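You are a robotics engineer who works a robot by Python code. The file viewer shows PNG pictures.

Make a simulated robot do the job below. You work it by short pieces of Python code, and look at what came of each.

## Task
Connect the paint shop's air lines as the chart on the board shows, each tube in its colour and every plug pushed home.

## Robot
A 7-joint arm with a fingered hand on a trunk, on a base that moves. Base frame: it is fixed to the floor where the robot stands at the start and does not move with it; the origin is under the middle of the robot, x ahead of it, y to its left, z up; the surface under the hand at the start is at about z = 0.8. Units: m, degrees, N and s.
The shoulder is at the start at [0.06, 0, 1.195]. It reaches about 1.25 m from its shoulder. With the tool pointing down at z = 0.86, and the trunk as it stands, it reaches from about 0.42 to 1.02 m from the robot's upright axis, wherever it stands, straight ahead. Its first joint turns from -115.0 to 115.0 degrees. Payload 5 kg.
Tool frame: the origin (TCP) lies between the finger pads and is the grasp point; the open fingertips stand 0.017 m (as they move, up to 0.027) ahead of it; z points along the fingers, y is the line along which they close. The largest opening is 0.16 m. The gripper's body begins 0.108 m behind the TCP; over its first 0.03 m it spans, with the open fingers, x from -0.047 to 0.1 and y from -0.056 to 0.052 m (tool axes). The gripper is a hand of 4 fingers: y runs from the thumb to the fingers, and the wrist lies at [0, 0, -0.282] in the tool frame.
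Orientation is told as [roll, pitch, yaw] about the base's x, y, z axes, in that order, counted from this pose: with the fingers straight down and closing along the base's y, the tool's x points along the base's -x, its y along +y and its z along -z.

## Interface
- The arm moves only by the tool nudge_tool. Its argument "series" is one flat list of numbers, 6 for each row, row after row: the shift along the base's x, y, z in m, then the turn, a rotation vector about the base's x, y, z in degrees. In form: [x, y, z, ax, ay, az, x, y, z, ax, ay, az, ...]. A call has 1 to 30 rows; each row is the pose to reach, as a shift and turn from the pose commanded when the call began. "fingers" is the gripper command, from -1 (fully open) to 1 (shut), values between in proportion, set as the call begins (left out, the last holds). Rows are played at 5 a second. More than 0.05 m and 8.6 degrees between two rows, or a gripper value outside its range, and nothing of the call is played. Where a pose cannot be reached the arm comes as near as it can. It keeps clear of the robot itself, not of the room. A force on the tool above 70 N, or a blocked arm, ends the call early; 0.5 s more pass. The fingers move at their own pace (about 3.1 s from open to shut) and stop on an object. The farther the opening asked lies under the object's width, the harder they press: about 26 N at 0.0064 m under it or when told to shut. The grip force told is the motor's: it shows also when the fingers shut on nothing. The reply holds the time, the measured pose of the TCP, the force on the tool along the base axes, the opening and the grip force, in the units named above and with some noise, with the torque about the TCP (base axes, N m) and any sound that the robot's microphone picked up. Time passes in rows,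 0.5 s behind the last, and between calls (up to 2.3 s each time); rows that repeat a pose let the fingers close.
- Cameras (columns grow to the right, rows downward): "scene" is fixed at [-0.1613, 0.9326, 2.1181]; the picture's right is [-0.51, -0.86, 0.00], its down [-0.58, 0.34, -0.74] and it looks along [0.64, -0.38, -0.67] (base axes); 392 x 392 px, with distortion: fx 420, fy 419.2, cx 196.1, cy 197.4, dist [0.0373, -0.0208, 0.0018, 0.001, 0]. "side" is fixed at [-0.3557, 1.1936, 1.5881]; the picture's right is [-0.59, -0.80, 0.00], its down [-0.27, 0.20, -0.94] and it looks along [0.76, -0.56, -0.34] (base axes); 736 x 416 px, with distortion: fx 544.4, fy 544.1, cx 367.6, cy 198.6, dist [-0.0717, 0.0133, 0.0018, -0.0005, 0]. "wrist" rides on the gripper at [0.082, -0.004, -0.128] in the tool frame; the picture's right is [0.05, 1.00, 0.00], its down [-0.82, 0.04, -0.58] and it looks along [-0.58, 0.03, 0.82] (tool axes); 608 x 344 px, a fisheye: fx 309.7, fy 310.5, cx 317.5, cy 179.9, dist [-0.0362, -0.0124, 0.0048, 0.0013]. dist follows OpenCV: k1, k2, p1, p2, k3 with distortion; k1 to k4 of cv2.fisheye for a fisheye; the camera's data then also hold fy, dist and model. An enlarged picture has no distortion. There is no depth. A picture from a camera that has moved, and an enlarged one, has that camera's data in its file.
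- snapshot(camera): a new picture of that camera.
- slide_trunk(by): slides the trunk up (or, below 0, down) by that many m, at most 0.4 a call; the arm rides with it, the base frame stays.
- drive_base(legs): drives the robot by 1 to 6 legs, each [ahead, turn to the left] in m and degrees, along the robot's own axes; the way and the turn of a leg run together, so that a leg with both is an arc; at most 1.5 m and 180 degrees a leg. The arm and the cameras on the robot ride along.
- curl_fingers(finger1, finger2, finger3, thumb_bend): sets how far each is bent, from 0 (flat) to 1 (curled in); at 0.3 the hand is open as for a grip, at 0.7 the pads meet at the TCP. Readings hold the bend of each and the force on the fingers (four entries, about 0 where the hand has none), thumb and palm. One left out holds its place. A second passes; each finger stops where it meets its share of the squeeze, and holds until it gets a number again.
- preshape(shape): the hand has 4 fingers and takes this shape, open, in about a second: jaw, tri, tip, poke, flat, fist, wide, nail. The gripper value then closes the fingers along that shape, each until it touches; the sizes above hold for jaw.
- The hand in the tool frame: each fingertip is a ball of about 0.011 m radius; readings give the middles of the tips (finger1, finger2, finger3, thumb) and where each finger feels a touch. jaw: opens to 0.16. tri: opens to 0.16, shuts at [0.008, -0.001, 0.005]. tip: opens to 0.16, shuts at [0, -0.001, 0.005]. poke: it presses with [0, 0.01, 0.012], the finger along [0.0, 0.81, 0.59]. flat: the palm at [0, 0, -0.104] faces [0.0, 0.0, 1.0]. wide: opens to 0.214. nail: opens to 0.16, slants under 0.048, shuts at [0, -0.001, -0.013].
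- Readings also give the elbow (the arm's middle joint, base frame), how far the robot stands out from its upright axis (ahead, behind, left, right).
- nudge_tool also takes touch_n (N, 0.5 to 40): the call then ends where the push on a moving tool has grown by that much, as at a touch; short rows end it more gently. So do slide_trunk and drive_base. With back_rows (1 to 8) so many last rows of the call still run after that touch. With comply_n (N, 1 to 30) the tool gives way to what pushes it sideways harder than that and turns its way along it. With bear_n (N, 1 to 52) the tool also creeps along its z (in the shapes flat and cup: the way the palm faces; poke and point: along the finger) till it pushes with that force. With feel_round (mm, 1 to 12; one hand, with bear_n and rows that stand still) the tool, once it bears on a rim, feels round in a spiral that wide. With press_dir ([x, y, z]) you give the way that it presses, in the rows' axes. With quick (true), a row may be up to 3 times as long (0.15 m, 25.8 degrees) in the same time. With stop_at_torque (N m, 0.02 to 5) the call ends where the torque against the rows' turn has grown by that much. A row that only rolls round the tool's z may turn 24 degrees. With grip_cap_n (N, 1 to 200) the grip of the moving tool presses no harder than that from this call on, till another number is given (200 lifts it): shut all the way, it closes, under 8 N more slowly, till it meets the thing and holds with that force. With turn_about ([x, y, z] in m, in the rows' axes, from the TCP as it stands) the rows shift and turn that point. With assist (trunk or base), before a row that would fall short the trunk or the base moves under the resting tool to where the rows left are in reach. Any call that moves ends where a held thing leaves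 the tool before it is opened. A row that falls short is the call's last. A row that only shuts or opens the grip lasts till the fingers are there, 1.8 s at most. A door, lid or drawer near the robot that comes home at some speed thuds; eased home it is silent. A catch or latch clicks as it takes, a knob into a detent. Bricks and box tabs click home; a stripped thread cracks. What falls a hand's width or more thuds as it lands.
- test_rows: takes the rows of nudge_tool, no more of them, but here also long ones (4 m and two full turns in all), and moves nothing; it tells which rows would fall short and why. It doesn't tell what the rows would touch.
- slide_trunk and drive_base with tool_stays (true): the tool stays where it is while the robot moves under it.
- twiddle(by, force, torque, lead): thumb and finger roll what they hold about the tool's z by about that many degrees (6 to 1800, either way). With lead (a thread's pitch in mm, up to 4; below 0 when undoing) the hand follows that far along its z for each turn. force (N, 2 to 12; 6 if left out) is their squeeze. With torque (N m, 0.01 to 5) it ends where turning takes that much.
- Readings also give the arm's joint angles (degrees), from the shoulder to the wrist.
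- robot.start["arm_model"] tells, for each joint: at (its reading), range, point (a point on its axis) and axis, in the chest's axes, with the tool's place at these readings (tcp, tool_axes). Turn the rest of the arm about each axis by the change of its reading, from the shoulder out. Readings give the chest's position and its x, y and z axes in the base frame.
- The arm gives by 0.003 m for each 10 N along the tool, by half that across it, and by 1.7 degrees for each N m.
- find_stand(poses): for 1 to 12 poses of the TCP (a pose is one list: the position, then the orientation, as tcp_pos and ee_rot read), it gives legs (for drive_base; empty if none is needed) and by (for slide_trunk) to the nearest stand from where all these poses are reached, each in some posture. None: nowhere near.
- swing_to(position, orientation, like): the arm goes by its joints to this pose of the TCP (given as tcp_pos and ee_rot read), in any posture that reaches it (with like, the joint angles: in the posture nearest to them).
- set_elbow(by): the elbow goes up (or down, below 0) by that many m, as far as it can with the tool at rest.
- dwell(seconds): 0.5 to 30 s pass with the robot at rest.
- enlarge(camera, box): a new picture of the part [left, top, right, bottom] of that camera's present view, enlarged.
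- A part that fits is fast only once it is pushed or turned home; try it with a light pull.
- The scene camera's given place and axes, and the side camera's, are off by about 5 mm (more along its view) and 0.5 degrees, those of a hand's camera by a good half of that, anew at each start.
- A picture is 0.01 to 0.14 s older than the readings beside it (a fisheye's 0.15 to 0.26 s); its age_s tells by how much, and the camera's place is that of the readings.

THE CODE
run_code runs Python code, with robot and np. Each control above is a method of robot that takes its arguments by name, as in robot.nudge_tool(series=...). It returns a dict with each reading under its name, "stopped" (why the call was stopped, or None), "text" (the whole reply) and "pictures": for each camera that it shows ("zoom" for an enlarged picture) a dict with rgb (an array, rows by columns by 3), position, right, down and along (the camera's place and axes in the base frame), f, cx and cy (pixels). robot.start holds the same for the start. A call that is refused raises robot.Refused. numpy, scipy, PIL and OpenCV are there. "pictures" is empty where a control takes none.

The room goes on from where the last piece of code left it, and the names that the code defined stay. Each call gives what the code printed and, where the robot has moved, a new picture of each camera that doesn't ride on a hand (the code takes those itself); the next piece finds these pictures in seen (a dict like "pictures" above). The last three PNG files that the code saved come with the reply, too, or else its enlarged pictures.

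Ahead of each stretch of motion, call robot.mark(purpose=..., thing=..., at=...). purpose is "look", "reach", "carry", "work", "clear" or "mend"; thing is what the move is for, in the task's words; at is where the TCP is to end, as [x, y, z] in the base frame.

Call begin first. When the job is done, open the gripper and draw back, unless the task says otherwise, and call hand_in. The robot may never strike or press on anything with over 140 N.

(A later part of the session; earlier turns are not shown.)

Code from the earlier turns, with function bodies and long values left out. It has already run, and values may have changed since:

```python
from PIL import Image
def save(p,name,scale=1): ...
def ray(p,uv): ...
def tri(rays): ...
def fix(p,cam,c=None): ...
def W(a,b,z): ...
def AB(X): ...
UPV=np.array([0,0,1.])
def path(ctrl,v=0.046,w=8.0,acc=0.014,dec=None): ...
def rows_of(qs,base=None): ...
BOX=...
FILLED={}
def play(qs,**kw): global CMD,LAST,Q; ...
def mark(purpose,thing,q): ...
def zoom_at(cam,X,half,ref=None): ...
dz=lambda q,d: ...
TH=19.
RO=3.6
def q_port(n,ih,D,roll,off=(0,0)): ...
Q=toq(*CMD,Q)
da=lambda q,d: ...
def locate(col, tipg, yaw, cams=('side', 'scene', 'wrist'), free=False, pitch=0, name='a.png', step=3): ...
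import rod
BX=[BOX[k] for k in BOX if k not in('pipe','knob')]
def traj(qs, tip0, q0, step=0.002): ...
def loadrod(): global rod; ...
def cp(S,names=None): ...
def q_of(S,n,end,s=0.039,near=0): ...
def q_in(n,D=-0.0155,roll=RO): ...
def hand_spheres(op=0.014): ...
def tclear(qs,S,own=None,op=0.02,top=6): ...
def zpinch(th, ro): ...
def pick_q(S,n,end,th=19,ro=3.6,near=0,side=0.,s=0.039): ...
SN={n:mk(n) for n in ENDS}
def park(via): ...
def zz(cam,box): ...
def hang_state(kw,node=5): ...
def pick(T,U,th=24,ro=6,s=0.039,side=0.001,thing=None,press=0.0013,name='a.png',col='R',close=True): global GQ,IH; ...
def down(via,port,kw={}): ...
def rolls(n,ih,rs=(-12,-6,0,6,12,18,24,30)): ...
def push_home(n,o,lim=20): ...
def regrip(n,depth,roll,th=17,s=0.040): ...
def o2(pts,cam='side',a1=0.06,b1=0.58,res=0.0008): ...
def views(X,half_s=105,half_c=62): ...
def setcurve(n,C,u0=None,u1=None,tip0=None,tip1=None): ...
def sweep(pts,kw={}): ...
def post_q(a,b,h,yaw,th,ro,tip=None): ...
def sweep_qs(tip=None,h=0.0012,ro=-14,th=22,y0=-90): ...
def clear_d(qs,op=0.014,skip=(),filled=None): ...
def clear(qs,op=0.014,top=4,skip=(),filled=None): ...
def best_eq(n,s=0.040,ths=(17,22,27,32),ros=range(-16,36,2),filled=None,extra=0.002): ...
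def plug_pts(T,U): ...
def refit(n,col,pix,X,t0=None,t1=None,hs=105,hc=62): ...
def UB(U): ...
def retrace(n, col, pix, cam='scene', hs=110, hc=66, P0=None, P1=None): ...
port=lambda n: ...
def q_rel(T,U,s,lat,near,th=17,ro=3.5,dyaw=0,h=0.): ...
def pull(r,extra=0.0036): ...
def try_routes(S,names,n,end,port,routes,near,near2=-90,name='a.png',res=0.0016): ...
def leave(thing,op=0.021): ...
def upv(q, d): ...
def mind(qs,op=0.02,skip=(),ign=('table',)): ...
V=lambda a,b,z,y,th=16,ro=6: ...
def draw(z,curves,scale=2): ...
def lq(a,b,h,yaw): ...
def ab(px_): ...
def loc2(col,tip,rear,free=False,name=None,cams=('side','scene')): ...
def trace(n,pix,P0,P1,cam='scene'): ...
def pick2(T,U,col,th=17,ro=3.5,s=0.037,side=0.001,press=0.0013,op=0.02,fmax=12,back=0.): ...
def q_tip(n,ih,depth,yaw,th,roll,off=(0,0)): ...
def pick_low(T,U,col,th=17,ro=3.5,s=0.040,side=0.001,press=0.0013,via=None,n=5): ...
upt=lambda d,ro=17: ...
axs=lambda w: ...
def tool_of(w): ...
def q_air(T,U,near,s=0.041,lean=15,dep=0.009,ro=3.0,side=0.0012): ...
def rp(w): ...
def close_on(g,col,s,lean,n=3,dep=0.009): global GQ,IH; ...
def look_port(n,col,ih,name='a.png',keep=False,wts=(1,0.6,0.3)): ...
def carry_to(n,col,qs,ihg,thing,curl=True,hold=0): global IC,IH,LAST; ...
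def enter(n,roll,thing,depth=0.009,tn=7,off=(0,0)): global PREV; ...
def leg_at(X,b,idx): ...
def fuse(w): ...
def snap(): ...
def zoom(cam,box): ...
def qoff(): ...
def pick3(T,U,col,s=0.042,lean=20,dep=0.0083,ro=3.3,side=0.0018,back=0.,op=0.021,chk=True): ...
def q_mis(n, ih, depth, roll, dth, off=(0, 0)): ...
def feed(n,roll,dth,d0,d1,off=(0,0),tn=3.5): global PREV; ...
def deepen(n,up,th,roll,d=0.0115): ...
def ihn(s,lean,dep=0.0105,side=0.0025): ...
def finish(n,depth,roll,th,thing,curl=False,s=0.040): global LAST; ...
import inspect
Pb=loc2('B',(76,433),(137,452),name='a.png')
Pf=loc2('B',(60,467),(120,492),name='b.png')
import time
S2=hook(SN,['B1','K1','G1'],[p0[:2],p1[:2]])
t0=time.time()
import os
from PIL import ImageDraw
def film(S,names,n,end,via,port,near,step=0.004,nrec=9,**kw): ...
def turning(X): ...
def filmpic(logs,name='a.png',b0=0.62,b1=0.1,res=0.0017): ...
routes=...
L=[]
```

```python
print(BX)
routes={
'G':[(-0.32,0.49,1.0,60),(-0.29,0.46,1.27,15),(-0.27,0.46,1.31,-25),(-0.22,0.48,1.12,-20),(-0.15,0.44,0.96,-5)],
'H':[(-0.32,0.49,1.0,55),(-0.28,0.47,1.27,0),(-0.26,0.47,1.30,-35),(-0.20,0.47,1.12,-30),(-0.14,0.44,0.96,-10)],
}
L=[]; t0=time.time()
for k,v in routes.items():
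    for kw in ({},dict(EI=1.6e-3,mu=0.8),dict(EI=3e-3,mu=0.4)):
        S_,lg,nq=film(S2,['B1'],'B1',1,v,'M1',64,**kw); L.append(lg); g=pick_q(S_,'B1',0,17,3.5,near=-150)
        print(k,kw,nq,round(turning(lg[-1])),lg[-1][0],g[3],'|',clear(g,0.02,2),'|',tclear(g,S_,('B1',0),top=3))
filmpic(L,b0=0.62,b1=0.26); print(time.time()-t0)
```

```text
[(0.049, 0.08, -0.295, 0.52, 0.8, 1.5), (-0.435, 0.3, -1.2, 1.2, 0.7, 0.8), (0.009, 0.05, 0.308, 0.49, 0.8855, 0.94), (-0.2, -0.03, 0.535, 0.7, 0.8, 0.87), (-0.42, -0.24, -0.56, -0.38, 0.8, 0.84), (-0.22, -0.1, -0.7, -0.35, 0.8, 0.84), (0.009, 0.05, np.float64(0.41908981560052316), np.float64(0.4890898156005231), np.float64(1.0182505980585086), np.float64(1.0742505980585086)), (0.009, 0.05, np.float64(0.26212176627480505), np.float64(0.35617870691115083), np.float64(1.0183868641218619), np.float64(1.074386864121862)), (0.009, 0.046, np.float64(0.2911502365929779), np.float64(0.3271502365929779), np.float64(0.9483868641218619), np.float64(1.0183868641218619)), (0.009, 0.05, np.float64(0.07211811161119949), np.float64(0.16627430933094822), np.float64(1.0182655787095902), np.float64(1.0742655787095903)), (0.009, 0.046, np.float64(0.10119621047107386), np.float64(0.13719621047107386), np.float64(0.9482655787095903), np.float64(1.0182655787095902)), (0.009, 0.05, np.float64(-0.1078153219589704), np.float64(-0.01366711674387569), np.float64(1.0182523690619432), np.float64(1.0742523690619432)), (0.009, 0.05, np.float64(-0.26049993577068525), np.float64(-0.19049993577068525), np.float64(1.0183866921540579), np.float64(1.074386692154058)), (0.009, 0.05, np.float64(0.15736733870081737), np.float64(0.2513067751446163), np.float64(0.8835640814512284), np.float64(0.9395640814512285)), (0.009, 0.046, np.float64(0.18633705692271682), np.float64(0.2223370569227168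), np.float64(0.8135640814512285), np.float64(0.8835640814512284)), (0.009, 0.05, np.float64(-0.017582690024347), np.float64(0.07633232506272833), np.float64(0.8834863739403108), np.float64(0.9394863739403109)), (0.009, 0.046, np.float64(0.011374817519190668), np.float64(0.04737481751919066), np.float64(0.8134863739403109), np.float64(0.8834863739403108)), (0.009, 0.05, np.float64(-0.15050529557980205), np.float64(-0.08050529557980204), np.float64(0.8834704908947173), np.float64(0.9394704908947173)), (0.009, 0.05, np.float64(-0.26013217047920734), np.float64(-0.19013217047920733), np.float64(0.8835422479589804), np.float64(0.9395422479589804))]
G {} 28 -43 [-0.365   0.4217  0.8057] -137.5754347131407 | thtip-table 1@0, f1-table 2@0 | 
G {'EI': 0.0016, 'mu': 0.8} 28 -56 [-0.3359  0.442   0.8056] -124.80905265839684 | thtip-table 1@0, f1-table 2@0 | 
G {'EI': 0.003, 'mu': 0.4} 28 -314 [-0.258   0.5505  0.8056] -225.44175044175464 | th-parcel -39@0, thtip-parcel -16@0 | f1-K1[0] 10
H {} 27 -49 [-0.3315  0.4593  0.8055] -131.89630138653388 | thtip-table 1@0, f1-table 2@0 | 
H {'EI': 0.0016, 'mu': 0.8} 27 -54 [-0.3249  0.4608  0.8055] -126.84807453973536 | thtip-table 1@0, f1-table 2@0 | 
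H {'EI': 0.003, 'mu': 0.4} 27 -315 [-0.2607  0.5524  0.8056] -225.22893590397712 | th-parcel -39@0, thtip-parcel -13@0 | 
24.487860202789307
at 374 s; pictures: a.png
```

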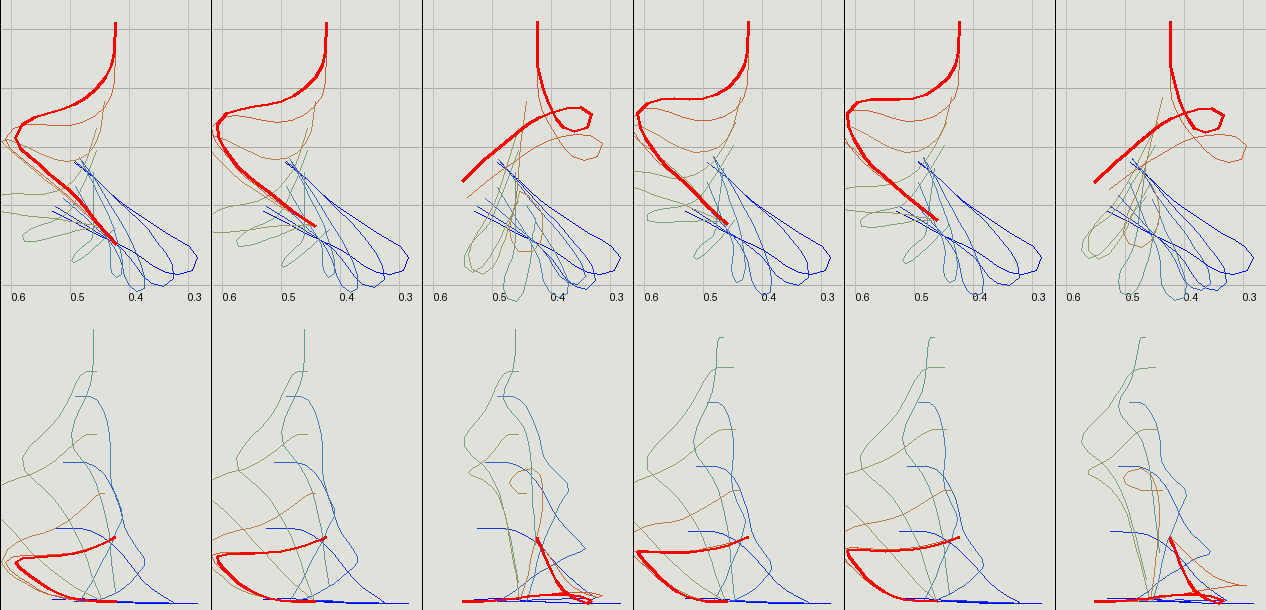

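```python
def film(S,names,n,end,via,port,near,step=0.004,nrec=9,roll=3.6,**kw):
    S=dict(S); sub=cp(S,names); q0,tip=q_of(sub,n,end,near=near)
    C=[q0,dz(q0,0.04)]+[np.r_[v[:4],TH,v[4] if len(v)>4 else RO] for v in via]+[q_in(port,0.07,roll),q_in(port,0.03,roll)]
    qs=path(C)+[q_in(port,roll=roll)]; tj=traj(qs,tip,q0,step)
    log=rod.simulate(sub,move=(n,end,tj),steps=20,boxes=BX,rec=max(1,(len(tj)+20)//nrec),**kw)
    k=list(sub).index(n); S.update(sub); return S,[X[k*22:(k+1)*22] for X in log]+[sub[n].X],len(qs)
KW=({},dict(EI=1.6e-3,mu=0.8),dict(EI=3e-3,mu=0.4))
def test(S,names,n,end,routes,port,near,roll,b0=0.62,b1=0.26,kws=KW,near2=-150,name='a.png'):
    L=[]; out={}
    for k,v in routes.items():
        for i,kw in enumerate(kws):
            S_,lg,nq=film(S,names,n,end,v,port,near,roll=roll,**kw); L.append(lg); g=pick_q(S_,n,1-end,17,3.5,near=near2); X=lg[-1][::(1 if end==1 else -1)]; out[k,i]=S_
            print(k,i,nq,'turn',round(turning(X[::-1])),'tip',X[0],'rear z %.3f'%X[1,2],'yaw %.0f'%g[3],'|',clear(g,0.02,2,filled={**FILLED,port:'x'}),'|',tclear(g,S_,(n,1-end),top=3))
    filmpic(L,name,b0=b0,b1=b1); return out
routes={
'I':[(-0.32,0.48,1.0,60,0),(-0.30,0.42,1.27,15,-15),(-0.29,0.41,1.31,-25,-30),(-0.24,0.47,1.12,-20,-30),(-0.15,0.45,0.96,-5,-15)],
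'J':[(-0.32,0.48,1.0,60,0),(-0.30,0.45,1.27,15,-20),(-0.29,0.45,1.31,-10,-40),(-0.23,0.46,1.12,-10,-40),(-0.15,0.43,0.96,0,-20)],
}
_=test(S2,['B1'],'B1',1,routes,'M1',64,-8)
routes={
'K':[(-0.28,0.45,0.9,55),(-0.27,0.3,1.0,30),(-0.2,0.17,1.05,10,12)],
'L':[(-0.30,0.45,1.0,55),(-0.33,0.3,1.27,30),(-0.33,0.2,1.3,0),(-0.2,0.16,1.12,0,12)],
}
_=test(SN,['B1'],'B1',0,routes,'FI',69,15,b0=0.5,b1=0.05,name='b.png',near2=100)
```

```text
I 0 28 turn 8 tip [-0.4187  0.4104  0.8058] rear z 0.806 yaw -173 | thtip-table 1@0, f1-table 2@0 | f1-K1[21] -9
I 1 28 turn 1 tip [-0.4034  0.4416  0.8076] rear z 0.806 yaw -180 | thtip-table 1@0, f1-table 2@0 | f1-K1[21] 8
I 2 28 turn 338 tip [-0.3051  0.4726  0.8056] rear z 0.810 yaw -202 | thtip-table 1@0, f1-table 2@0 | 
J 0 27 turn 26 tip [-0.3949  0.419   0.8057] rear z 0.806 yaw -155 | thtip-table 1@0, f1-table 2@0 | 
J 1 27 turn 29 tip [-0.391   0.422   0.8057] rear z 0.806 yaw -152 | thtip-table 1@0, f1-table 2@0 | f1-K1[1] 4
J 2 27 turn 329 tip [-0.2927  0.5051  0.8056] rear z 0.809 yaw -211 | th-parcel -2@0, thtip-table 1@0 | f1-K1[0] 4
K 0 17 turn -52 tip [-0.2684  0.3505  0.8056] rear z 0.809 yaw 128 | thtip-table 1@0, f1-table 2@0 | thtip-K1[2] -4, th-G1[8] -4, thtip-G1[9] 2
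K 1 17 turn -54 tip [-0.269   0.3567  0.8056] rear z 0.811 yaw 127 | thtip-table 1@0, f1-table 2@0 | thtip-K1[2] -2, th-G1[8] -2, f2-K1[20] 3
K 2 17 turn -72 tip [-0.2201  0.3273  0.8057] rear z 0.822 yaw 108 | thtip-table 1@0, f1-table 2@0 | thtip-G1[12] -10, f2tip-K1[17] -6, thtip-K1[5] -3
L 0 25 turn 340 tip [-0.348   0.2381  0.8056] rear z 0.809 yaw 160 | thtip-table 1@0, f1-table 2@0 | th-K1[20] 9, thtip-K1[20] 10
L 1 25 turn -21 tip [-0.3562  0.2403  0.8056] rear z 0.812 yaw 160 | thtip-table 1@0, f1-table 2@0 | th-K1[20] 6, thtip-K1[20] 8
L 2 25 turn -122 tip [-0.0926  0.2861  0.8056] rear z 0.830 yaw 59 | body-tubeCI -6@0, thtip-table 1@0 | f2-G1[13] -10, cam-B1[15] -8, thtip-K1[11] -5
at 374 s; pictures: a.png, b.png
```

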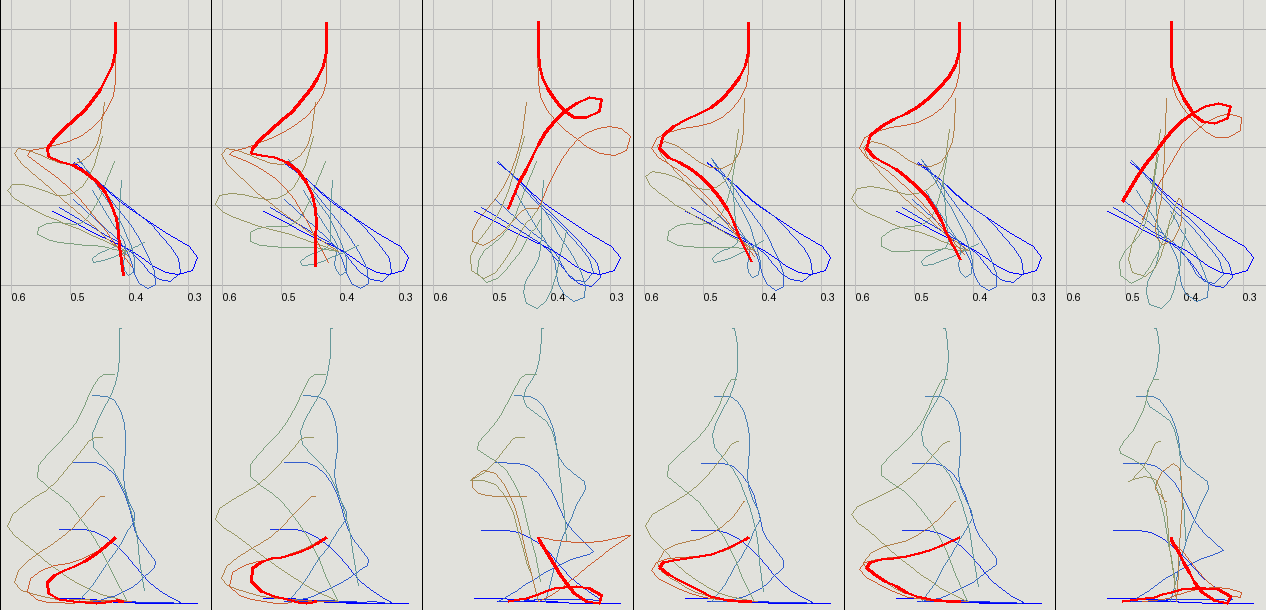

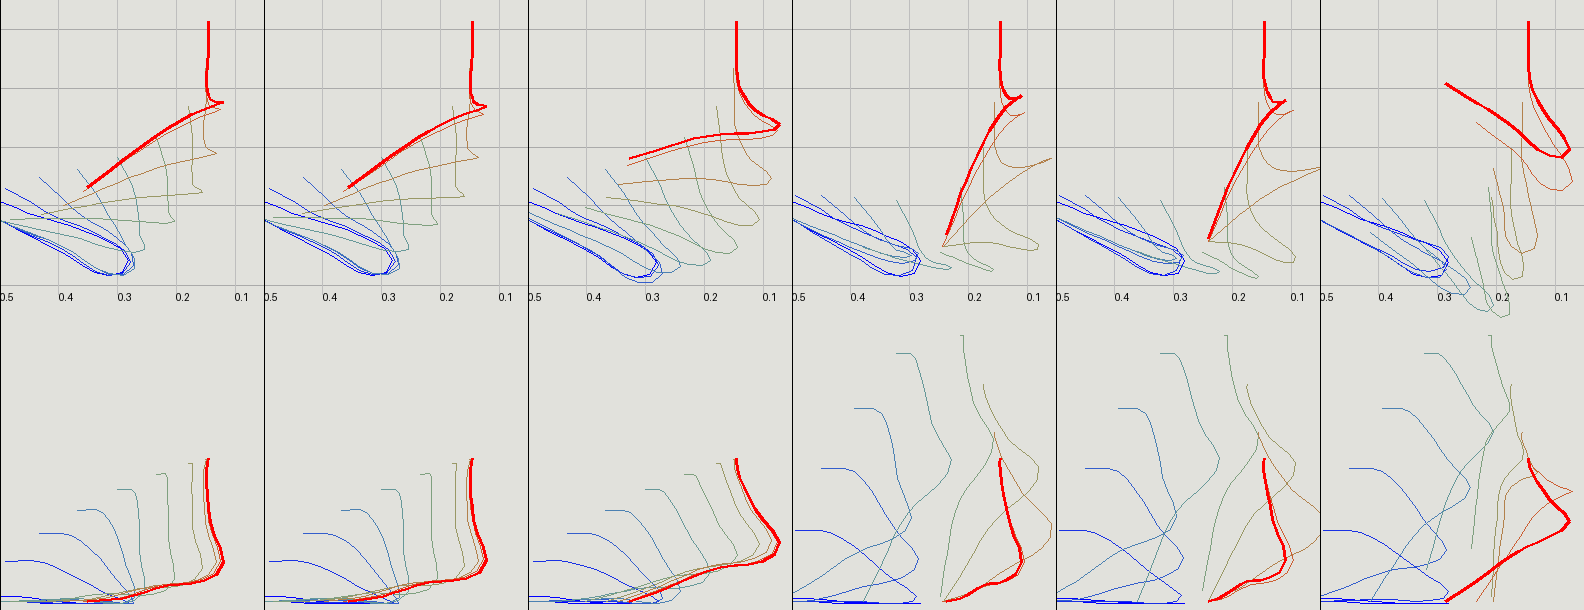

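```python
routes={
'M':[(-0.32,0.48,1.0,45,0),(-0.30,0.44,1.25,-25,0),(-0.29,0.43,1.33,-70,0),(-0.25,0.46,1.15,-60,-5),(-0.16,0.45,0.98,-20,-8)],
'N':[(-0.32,0.48,1.0,50,0),(-0.31,0.40,1.25,0,0),(-0.30,0.34,1.32,-40,0),(-0.26,0.44,1.15,-40,-5),(-0.17,0.48,0.98,-15,-8)],
}
_=test(S2,['B1'],'B1',1,routes,'M1',64,-8)
for b,a in((0.25,-0.28),(0.35,-0.25),(0.2,-0.3)):
    for y in(120,135,150,165):
        qs=path([Q,V(-0.15,-0.15,1.0,20),V(a,b,0.95,y),V(a,b,0.81,y)],v=0.14,w=24,acc=1)
        t=robot.test_rows(series=rows_of(qs))['text']; print(b,a,y,t[:150].replace('\n',' '))
```

```text
M 0 32 turn 39 tip [-0.3481  0.4787  0.8055] rear z 0.807 yaw -141 | thtip-table 1@0, f1-table 2@0 | f3-K1[0] 12
M 1 32 turn 41 tip [-0.3468  0.4779  0.8055] rear z 0.808 yaw -140 | thtip-table 1@0, f1-table 2@0 | 
M 2 32 turn 323 tip [-0.2805  0.524   0.8056] rear z 0.809 yaw -217 | th-parcel -18@0, thtip-table 1@0 | f1-K1[0] -1
N 0 29 turn 14 tip [-0.4087  0.3918  0.8058] rear z 0.806 yaw -167 | thtip-table 1@0, f1-table 2@0 | f1-K1[20] -9
N 1 29 turn 13 tip [-0.4     0.4086  0.806 ] rear z 0.806 yaw -168 | thtip-table 1@0, f1-table 2@0 | f1-K1[20] -7
N 2 29 turn 94 tip [-0.1872  0.2338  0.8057] rear z 0.807 yaw -86 | thtip-table 1@0, f1-table 2@0 | f2tip-K1[15] -8, f3-G1[16] -6, thtip-K1[17] -4
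0.25 -0.28 120 every row is in reach fingertips at the last pose, as now bent (base frame): [[0.484, 0.33, 0.795], [0.524, 0.406, 0.81], [0.444, 0.37, 0.812], [0.546
0.25 -0.28 135 every row is in reach fingertips at the last pose, as now bent (base frame): [[0.508, 0.32, 0.795], [0.527, 0.404, 0.81], [0.458, 0.348, 0.812], [0.54
0.25 -0.28 150 every row is in reach fingertips at the last pose, as now bent (base frame): [[0.534, 0.317, 0.795], [0.53, 0.403, 0.81], [0.478, 0.331, 0.812], [0.53
0.25 -0.28 165 would fall short: row 8 (row 8: joint 7 at its end (1 is at the shoulder); short by 0.051 m and 11.0 degrees; another posture of the arm reaches the l
0.35 -0.25 120 every row is in reach fingertips at the last pose, as now bent (base frame): [[0.485, 0.434, 0.795], [0.525, 0.511, 0.81], [0.445, 0.474, 0.812], [0.5
0.35 -0.25 135 every row is in reach fingertips at the last pose, as now bent (base frame): [[0.509, 0.424, 0.795], [0.528, 0.509, 0.81], [0.459, 0.452, 0.812], [0.5
0.35 -0.25 150 every row is in reach fingertips at the last pose, as now bent (base frame): [[0.535, 0.421, 0.795], [0.531, 0.507, 0.81], [0.479, 0.435, 0.812], [0.5
0.35 -0.25 165 would fall short: row 8 (row 8: joint 7 at its end (1 is at the shoulder); short by 0.063 m and 11.0 degrees; another posture of the arm reaches the l
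0.2 -0.3 120 every row is in reach fingertips at the last pose, as now bent (base frame): [[0.479, 0.276, 0.795], [0.519, 0.353, 0.81], [0.438, 0.316, 0.812], [0.5
0.2 -0.3 135 every row is in reach fingertips at the last pose, as now bent (base frame): [[0.503, 0.266, 0.795], [0.522, 0.351, 0.81], [0.453, 0.294, 0.812], [0.5
0.2 -0.3 150 every row is in reach fingertips at the last pose, as now bent (base frame): [[0.529, 0.263, 0.795], [0.525, 0.349, 0.81], [0.473, 0.277, 0.812], [0.5
0.2 -0.3 165 would fall short: row 8 (row 8: joint 7 at its end (1 is at the shoulder); short by 0.058 m and 11.0 degrees; another posture of the arm reaches the l
at 374 s; pictures: scene, side, a.png
```

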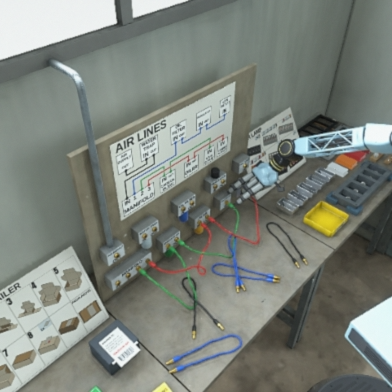

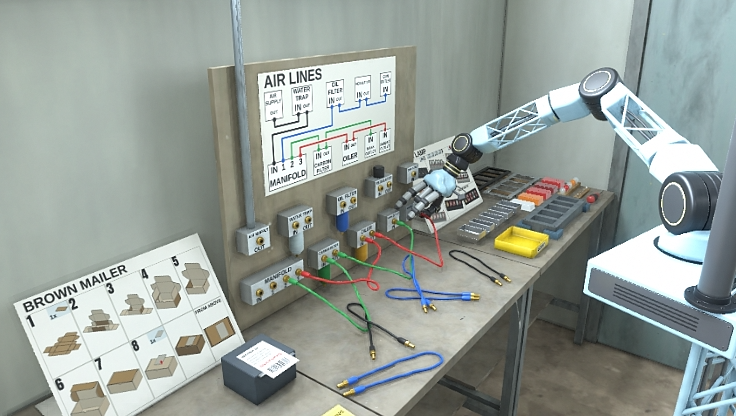

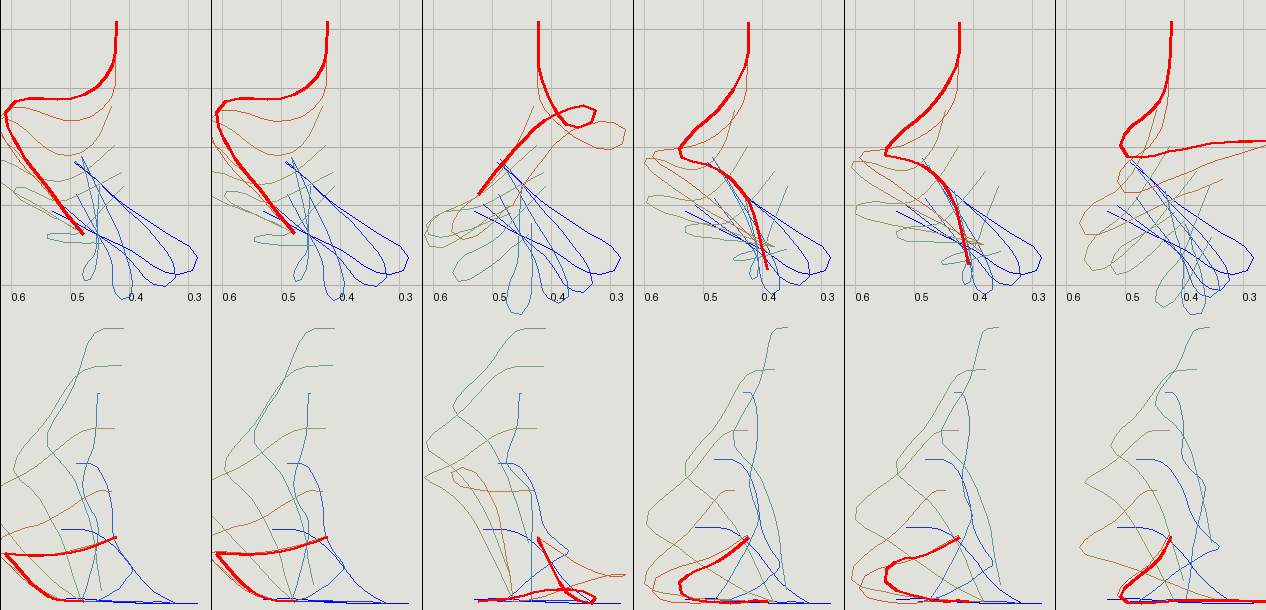

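```python
routes={
'P':[(-0.33,0.47,1.03,62,3),(-0.34,0.28,1.28,50,0),(-0.35,0.10,1.33,35,0),(-0.27,0.27,1.10,30,-5),(-0.16,0.43,0.96,12,-8)],
'Q':[(-0.33,0.47,1.03,55,3),(-0.32,0.28,1.28,20,0),(-0.32,0.12,1.33,0,0),(-0.26,0.30,1.12,0,-5),(-0.17,0.46,0.97,0,-8)],
}
O=test(S2,['B1'],'B1',1,routes,'M1',64,-8,b0=0.56,b1=0.12)
```

```text
P 0 30 turn 61 tip [-0.32    0.1511  0.8058] rear z 0.806 yaw -119 | thtip-table 1@0, f1-table 2@0 | f3-B3[18] 9
P 1 30 turn 60 tip [-0.3242  0.1459  0.8057] rear z 0.806 yaw -120 | thtip-table 1@0, f1-table 2@0 | f3-B3[18] 1, f1-B2[8] 10
P 2 30 turn 84 tip [-0.226   0.2013  0.8057] rear z 0.807 yaw -96 | thtip-table 1@0, f1-table 2@0 | f1-G1[14] -9, f3-R2[9] -5, f1-K1[12] -4
Q 0 30 turn 55 tip [-0.3494  0.1765  0.8058] rear z 0.806 yaw -125 | thtip-table 1@0, f1-table 2@0 | f3-B3[1] 4
Q 1 30 turn 54 tip [-0.3536  0.1737  0.8057] rear z 0.806 yaw -126 | thtip-table 1@0, f1-table 2@0 | f3-B3[1] 3
Q 2 30 turn 72 tip [-0.2718  0.2273  0.8057] rear z 0.807 yaw -108 | thtip-table 1@0, f1-table 2@0 | f1-G1[14] -8, th-K1[20] -1, thtip-K1[20] -0
at 374 s; pictures: a.png
```

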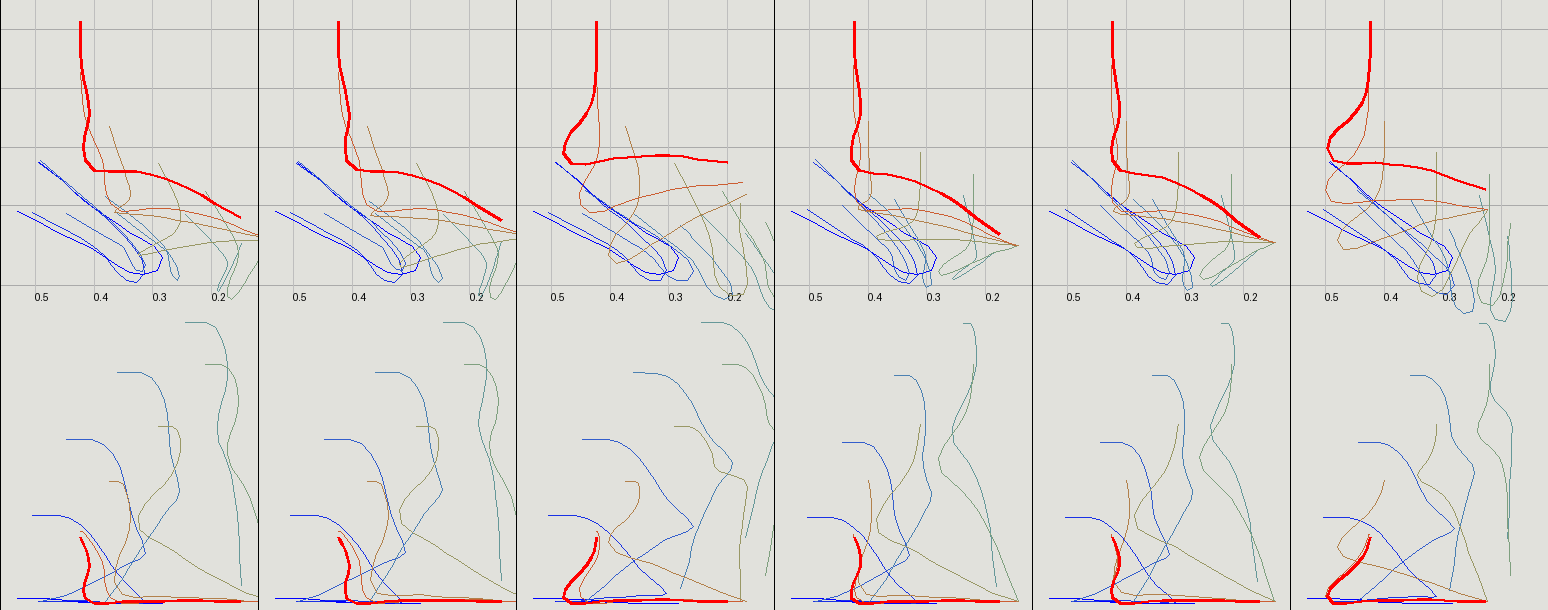

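```python
T,U=Pb
for s in(0.02,0.045,0.055,0.065,0.075):
    for ro in(7,10):
        g=q_rel(T,U,s,-0.002,69,th=12,ro=ro,h=0.001)
        X=cp(SN,['B1','K1','G1'])
        print(s,ro,'start:',tclear(g,X,None,0.021,4),'| end:',tclear(q_rel(T,U,s,-0.046,69,th=12,ro=ro,h=0.001),{k:X[k] for k in('K1','G1')},None,0.021,3),'|',clear([g,q_rel(T,U,s,-0.046,69,th=12,ro=ro,h=0.001)],0.021,3))
```

```text
0.02 7 start: f2tip-B1[20] -2, f2-B1[20] 4, thtip-B1[0] 7 | end:  | thtip-table 2@0, th-table 4@0, f2tip-table 7@0
0.02 10 start: f2tip-B1[20] 0, thtip-B1[0] 7, f2-B1[20] 7 | end:  | thtip-table 1@0, th-table 3@0, f2tip-table 9@0
0.045 7 start: f2tip-B1[20] -1, f2-B1[20] 4, thtip-B1[1] 7 | end:  | thtip-table 2@0, th-table 4@0, f2tip-table 7@0
0.045 10 start: f2tip-B1[20] 1, thtip-B1[1] 7, f2-B1[20] 7 | end:  | thtip-table 1@0, th-table 3@0, f2tip-table 9@0
0.055 7 start: f2tip-B1[20] 3, f2-B1[20] 8, thtip-B1[1] 9 | end:  | thtip-table 2@0, th-table 4@0, f2tip-table 7@0
0.055 10 start: f2tip-B1[20] 5, thtip-B1[1] 9, f2-B1[20] 10 | end:  | thtip-table 1@0, th-table 3@0, f2tip-table 9@0
0.065 7 start: f2tip-B1[19] 4, thtip-B1[2] 8, f2-B1[19] 9 | end:  | thtip-table 2@0, th-table 4@0, f2tip-table 7@0
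0.065 10 start: f2tip-B1[19] 6, thtip-B1[2] 8, f2-B1[19] 12 | end:  | thtip-table 1@0, th-table 3@0, f2tip-table 9@0
0.075 7 start: f2tip-B1[19] 5, thtip-B1[2] 8, f2-B1[19] 10 | end:  | thtip-table 2@0, th-table 4@0, f2tip-table 7@0
0.075 10 start: thtip-B1[2] 7, f2tip-B1[19] 7 | end:  | thtip-table 1@0, th-table 3@0, f2tip-table 9@0
at 374 s; pictures: none, as the robot has not moved
```

```python
T,U=Pb
g0=q_rel(T,U,0.057,-0.003,69,th=14,ro=6,h=0.0006); g1=q_rel(T,U,0.057,-0.050,69,th=14,ro=4.5,h=0.0008)
hov=dz(q_air(Pf[0],Pf[1],64,s=0.042,lean=20,dep=0.0083,ro=3.3,side=0.0018),0.027)
q1=path([Q,da(upv(Q,0.03),-0.005),Q+[-0.08,0.02,0.075,5,-3,-10],V(-0.25,0.1,1.0,35,16,8),dz(g0,0.13)+[0,-0.04,0,-3,0,0],dz(g0,0.05),dz(g0,0.018)],v=0.0485,acc=0.012,dec=0.007)
q2=path([dz(g0,0.018),dz(g0,0.004),g0,g0+(g1-g0)*0.15,g1],v=0.010,acc=0.006,dec=0.005)
q3=path([g1,dz(g1+(g0-g1)*0.05,0.02),dz(g1+(g0-g1)*0.15,0.034),dz(hov,0.004),hov],v=0.025,acc=0.01,dec=0.008)
print(len(q1),len(q2),len(q3)); print(clear(q1[1:],0.021,4,skip=('SA',))); print(clear(q2+q3,0.021,4)); print(tclear(q1,SN,None,0.021)); print(tclear(q2[:4],SN,None,0.021))
t=robot.test_rows(series=rows_of(q1))['text']; print(t[:100])
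if mind(q1[1:],0.021,('SA',))>0.003 and t.startswith('every'):
    leave('red plug in the sander outlet',0.021)
    mark('reach','blue tube',g0); r=play(q1)
    print(qoff())
    w=snap(); save(zoom_at('wrist',W(*g0[:3]),90,w),'a.png')
```

```text
23 8 7
thtip-table 19@21, th-table 23@21, f2tip-table 24@21, f3-blkRE 25@0
thtip-table 2@3, f2tip-table 5@7, th-table 5@3, f1-table 6@7
f2tip-R1[1] 5, thtip-R1[1] 6
f2tip-B1[1] -3, f2-B1[20] 5
every row is in reach
fingertips at the last pose, as now bent (base frame): [[0.354, 0.599, 0.819],
t 376.1 stop: None | q [-0.0253 -0.2237  0.9156] [ 0.1 21.9 29.1] | F(a,b,z) [0.  0.8 0.4] | op 0.0214 grip 0.1 | J [36.1, 69.0, 50.0, 78.4, -16.9, 37.5, -102.8]
    mean force: [-0.19, 0.17, 0.25]
    joints allow a turn about the tool's z of: [320.0, -90.0]
[0.0, 0.0, 0.0, 0.0, 0.0, 0.1]
t 381.3 stop: None | q [-0.3034  0.4661  0.8341] [69.3 13.9  6.2] | F(a,b,z) [-0.2  0.2  0.5] | op 0.0212 grip 0.1 | J [-25.5, 60.4, 38.9, 97.8, -44.9, 28.2, -89.4]
    joints allow a turn about the tool's z of: [350.0, -100.0]
[-0.    -0.001  0.     0.     0.     0.   ]
at 381 s; pictures: scene, side, a.png
```

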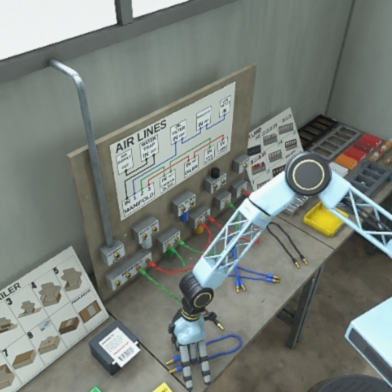

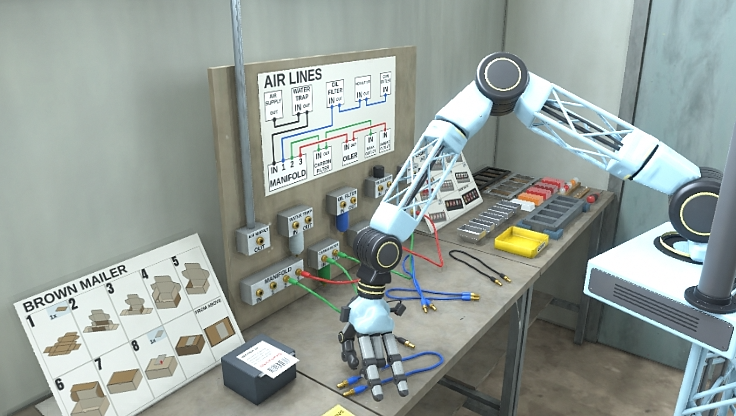

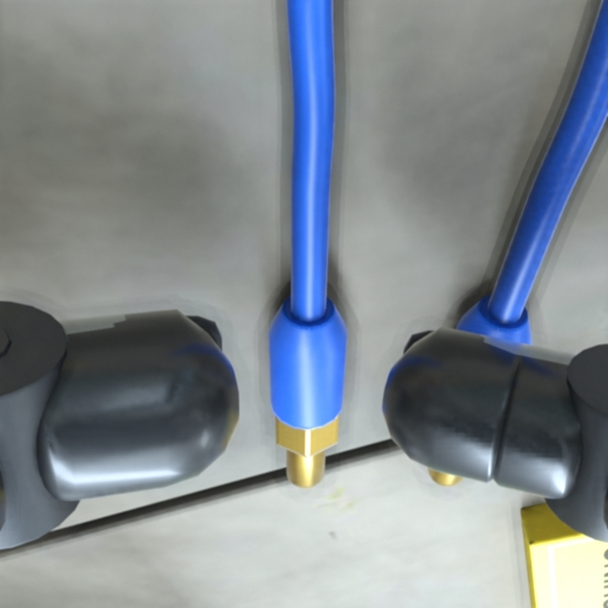

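```python
mark('work','blue tube, to part its two plugs',g1)
r=play(q2); print(r['finger forces'])
if not r['stopped']:
    mark('reach','blue plug',dz(hov,-0.027)); r=play(q3)
    T,U,H=locate('B',AB(Pf[0]),64.5,cams=('wrist','side'),free=True)
    save(zoom_at('side',W(-0.3,0.46,0.81),70),'b.png')
```

```text
t 383.4 stop: None | q [-0.2602  0.4488  0.8146] [69.9 14.1  4.9] | F(a,b,z) [ 0.6 -0.9 -0.7] | op 0.0212 grip 0.1 | J [-23.8, 63.5, 38.6, 93.5, -45.8, 29.5, -93.6]
    joints allow a turn about the tool's z of: [350.0, -90.0]
[0.0, 0.0, 0.1, 0.0, 0.1, 0.0]
t 385.0 stop: None | q [-0.3345  0.4959  0.8431] [64.7 18.8  3.3] | F(a,b,z) [-0.1  0.5 -0.8] | op 0.0212 grip 0.1 | J [-34.9, 54.3, 29.5, 103.8, -47.7, 15.2, -75.0]
    joints allow a turn about the tool's z of: [350.0, -110.0]
B tip [-0.3129  0.5355  0.8073] yaw 63.4 pitch 0.6 score 982
at 385 s; pictures: scene, side, a.png, b.png
```

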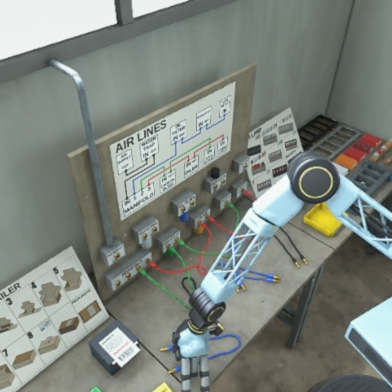

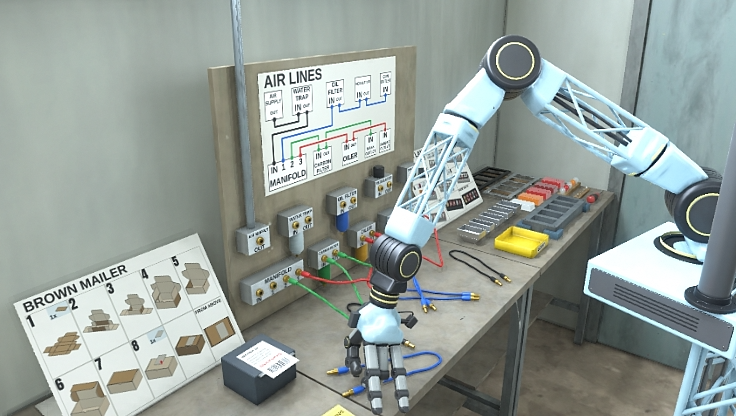

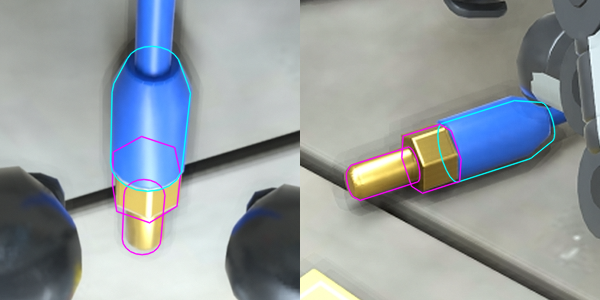

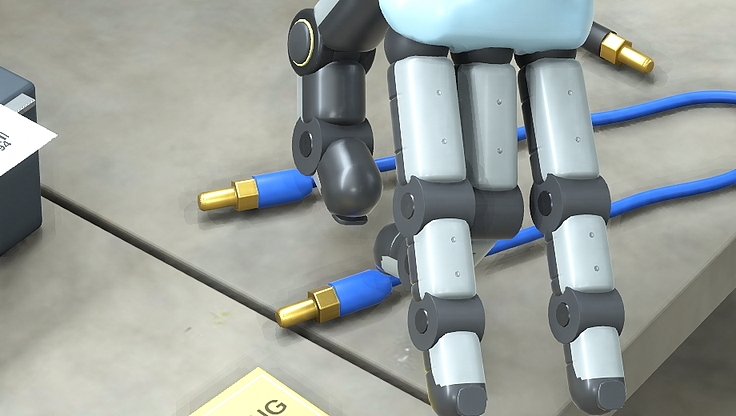

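```python
Pf=(T,U)
Pb2=locate('B',(-0.235,0.503,0.8066),55,cams=('side','scene'),name='b.png',step=6)[:2]
d=Pb2[0]-Pb2[1]*0.042-(T-U*0.042); print('gap',d@np.cross(UPV,U),d@U)
ihg=ihn(0.043,12); rolls('M1',ihg,(-16,-12,-10,-8,-6,-4,0)); best_eq('M1')
ihg5=ihn(0.043,5); rolls('M1',ihg5,(-12,-8,-4))
pre=q_port('M1',ihg,0.017,-9); print(pre)
g=q_air(T,U,64,s=0.042,lean=20,dep=0.0083,ro=3.3,side=0.0018)
def route(g): return path([g,dz(g,0.04),V(-0.335,0.47,1.03,55,19,3),V(-0.335,0.28,1.28,20,17,0),V(-0.335,0.13,1.33,0,16,0),V(-0.27,0.30,1.12,0,15,-5),V(-0.17,0.455,0.97,0,13,-8),da(pre,-0.04),pre],v=0.0492,w=8.4,acc=0.02,dec=0.012)
qs=route(g); print(len(qs),clear(qs[2:],0.006,5)); print(robot.test_rows(series=rows_of(qs))['text'][:200])
```

```text
B tip [-0.2383  0.5003  0.8074] yaw 55.3 pitch 0.9 score 791
gap -0.07656430864947494 0.002350166147694576
M1 -16 body-portAS 4@0, f1-parcel 4@0, body-blkAS 9@0, th-plugM2 12@0
M1 -12 body-portAS 3@0, th-plugM2 9@0, body-blkAS 9@0, thtip-plugM2 10@0
M1 -10 body-portAS 3@0, th-plugM2 7@0, thtip-plugM2 8@0, body-blkAS 9@0
M1 -8 body-portAS 4@0, th-plugM2 6@0, thtip-plugM2 7@0, body-blkAS 9@0
M1 -6 th-plugM2 5@0, body-portAS 5@0, thtip-plugM2 6@0, body-blkAS 9@0
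M1 -4 th-plugM2 3@0, thtip-plugM2 4@0, body-portAS 7@0, th-tubeM2 8@0
M1 0 th-plugM2 0@0, thtip-plugM2 1@0, body-portAS 3@0, th-tubeM2 6@0
M1 th 17 best roll -12 th-plugM2 -1@0, thtip-plugM2 0@0, f1-parcel 1@0 | ok []
M1 th 22 best roll -12 f1-parcel -1@0, th-plugM2 -1@0, thtip-plugM2 0@0 | ok []
M1 th 27 best roll -10 th-plugM2 -3@0, thtip-plugM2 -2@0, f1-parcel 1@0 | ok []
M1 th 32 best roll -10 th-plugM2 -3@0, thtip-plugM2 -2@0, f1-parcel -1@0 | ok []
M1 -12 body-portAS -11@0, body-blkAS -4@0, f3-blkAS 4@0, th-plugM2 9@0
M1 -8 body-portAS -11@0, body-blkAS -4@0, f3-blkAS 3@0, th-plugM2 6@0
M1 -4 body-blkAS -4@0, body-portAS -3@0, f3-blkAS 3@0, th-plugM2 3@0
[-0.06    0.4281  0.9249 -0.     12.     -9.    ]
27 th-tubeM2 11@24, thtip-tubeM2 12@24, f1-parcel 19@24, th-plugM2 19@24, thtip-plugM2 20@24
every row is in reach
fingertips at the last pose, as now bent (base frame): [[0.632, 0.757, 0.901], [0.69, 0.668, 0.921], [0.689, 0.773, 0.912], [0.702, 0.626, 0.929]]
at 385 s; pictures: scene, side, b.png
```

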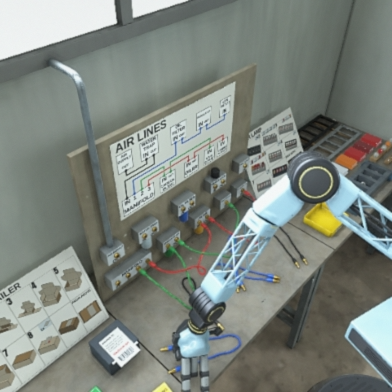

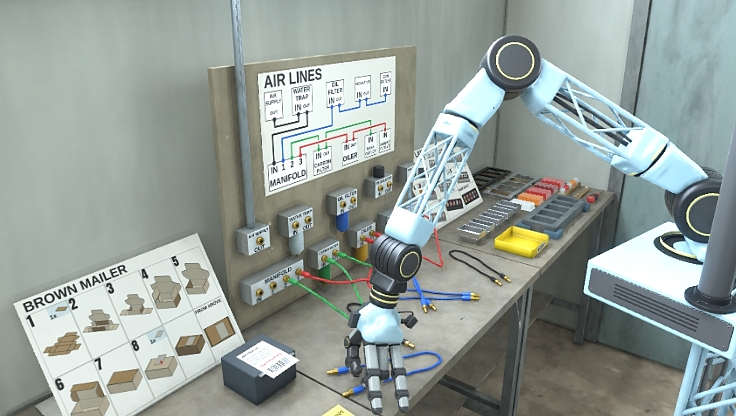

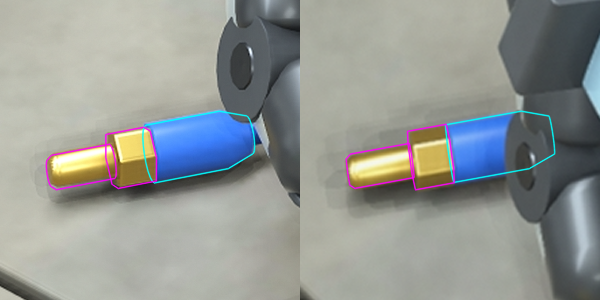

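```python
X=W(-0.11,0.6,0.84)
zs=zoom_at('side',X,85); zc=zoom_at('scene',X,42)
save(zs,'a.png'); save(zc,'b.png',2)
```

```text
at 385 s; pictures: a.png, b.png
```

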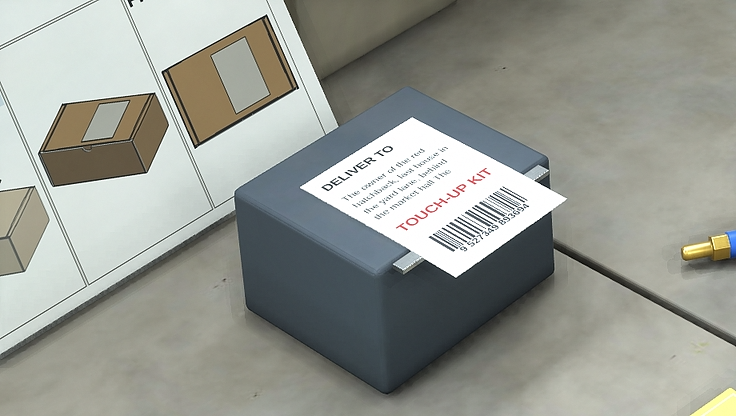

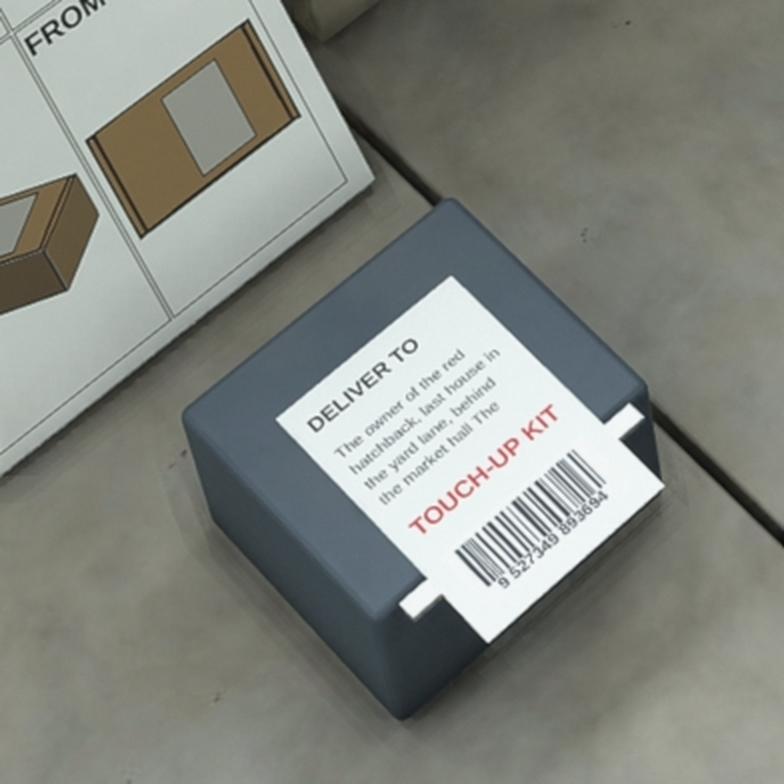

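```python
fs,fc=fix(zs,'side'),fix(zc,'scene')
for a_,b_ in[((407,87),(452,198)),((548,157),(648,386)),((380,272),(378,616)),((235,192),(184,416)),((413,117),(451,275)),((567,199),(664,487)),((458,277),(489,644))]:
    X,e=tri([ray(fs,a_),ray(fc,(b_[0]/2,b_[1]/2))]); print(AB(X),np.round(e,4))
print({k:np.round(v,3) for k,v in BOX.items()})
```

```text
[-0.0821  0.5466  0.8728] [0.0003 0.0003]
[-0.1896  0.5468  0.8741] [0.0004 0.0004]
[-0.1888  0.6618  0.8737] [0.0003 0.0003]
[-0.0833  0.6638  0.8735] [0.0003 0.0003]
[-0.1084  0.5669  0.8757] [0.0003 0.0003]
[-0.2228  0.5676  0.8753] [0. 0.]
[-0.2235  0.6432  0.8756] [0.0002 0.0002]
{'board': array([ 0.049,  0.08 , -0.295,  0.52 ,  0.8  ,  1.5  ]), 'table': array([-0.435,  0.3  , -1.2  ,  1.2  ,  0.7  ,  0.8  ]), 'man': array([0.009, 0.05 , 0.308, 0.49 , 0.886, 0.943]), 'pipe': array([0.02 , 0.05 , 0.444, 0.467, 1.07 , 1.9  ]), 'knob': array([ 0.014,  0.046, -0.078, -0.045,  1.07 ,  1.107]), 'parcel': array([-0.2  , -0.03 ,  0.535,  0.7  ,  0.8  ,  0.87 ]), 'tray': array([-0.42, -0.24, -0.56, -0.38,  0.8 ,  0.84]), 'bins': array([-0.22, -0.1 , -0.7 , -0.35,  0.8 ,  0.84]), 'blkAS': array([0.009, 0.05 , 0.419, 0.489, 1.018, 1.077]), 'blkWT': array([0.009, 0.05 , 0.262, 0.356, 1.018, 1.077]), 'bowlWT': array([0.009, 0.046, 0.291, 0.327, 0.948, 1.018]), 'blkOF': array([0.009, 0.05 , 0.072, 0.166, 1.018, 1.077]), 'bowlOF': array([0.009, 0.046, 0.101, 0.137, 0.948, 1.018]), 'blkRE': array([ 0.009,  0.05 , -0.108, -0.014,  1.018,  1.077]), 'blkGU': array([ 0.009,  0.05 , -0.26 , -0.19 ,  1.018,  1.077]), 'blkCF': array([0.009, 0.05 , 0.157, 0.251, 0.884, 0.943]), 'bowlCF': array([0.009, 0.046, 0.186, 0.222, 0.814, 0.884]), 'blkOL': array([ 0.009,  0.05 , -0.018,  0.076,  0.883,  0.942]), 'bowlOL': array([0.009, 0.046, 0.011,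 0.047, 0.813, 0.883]), 'blkMA': array([ 0.009,  0.05 , -0.151, -0.081,  0.883,  0.942]), 'blkSA': array([ 0.009,  0.05 , -0.26 , -0.19 ,  0.884,  0.943])}
at 385 s; pictures: none, as the robot has not moved
```

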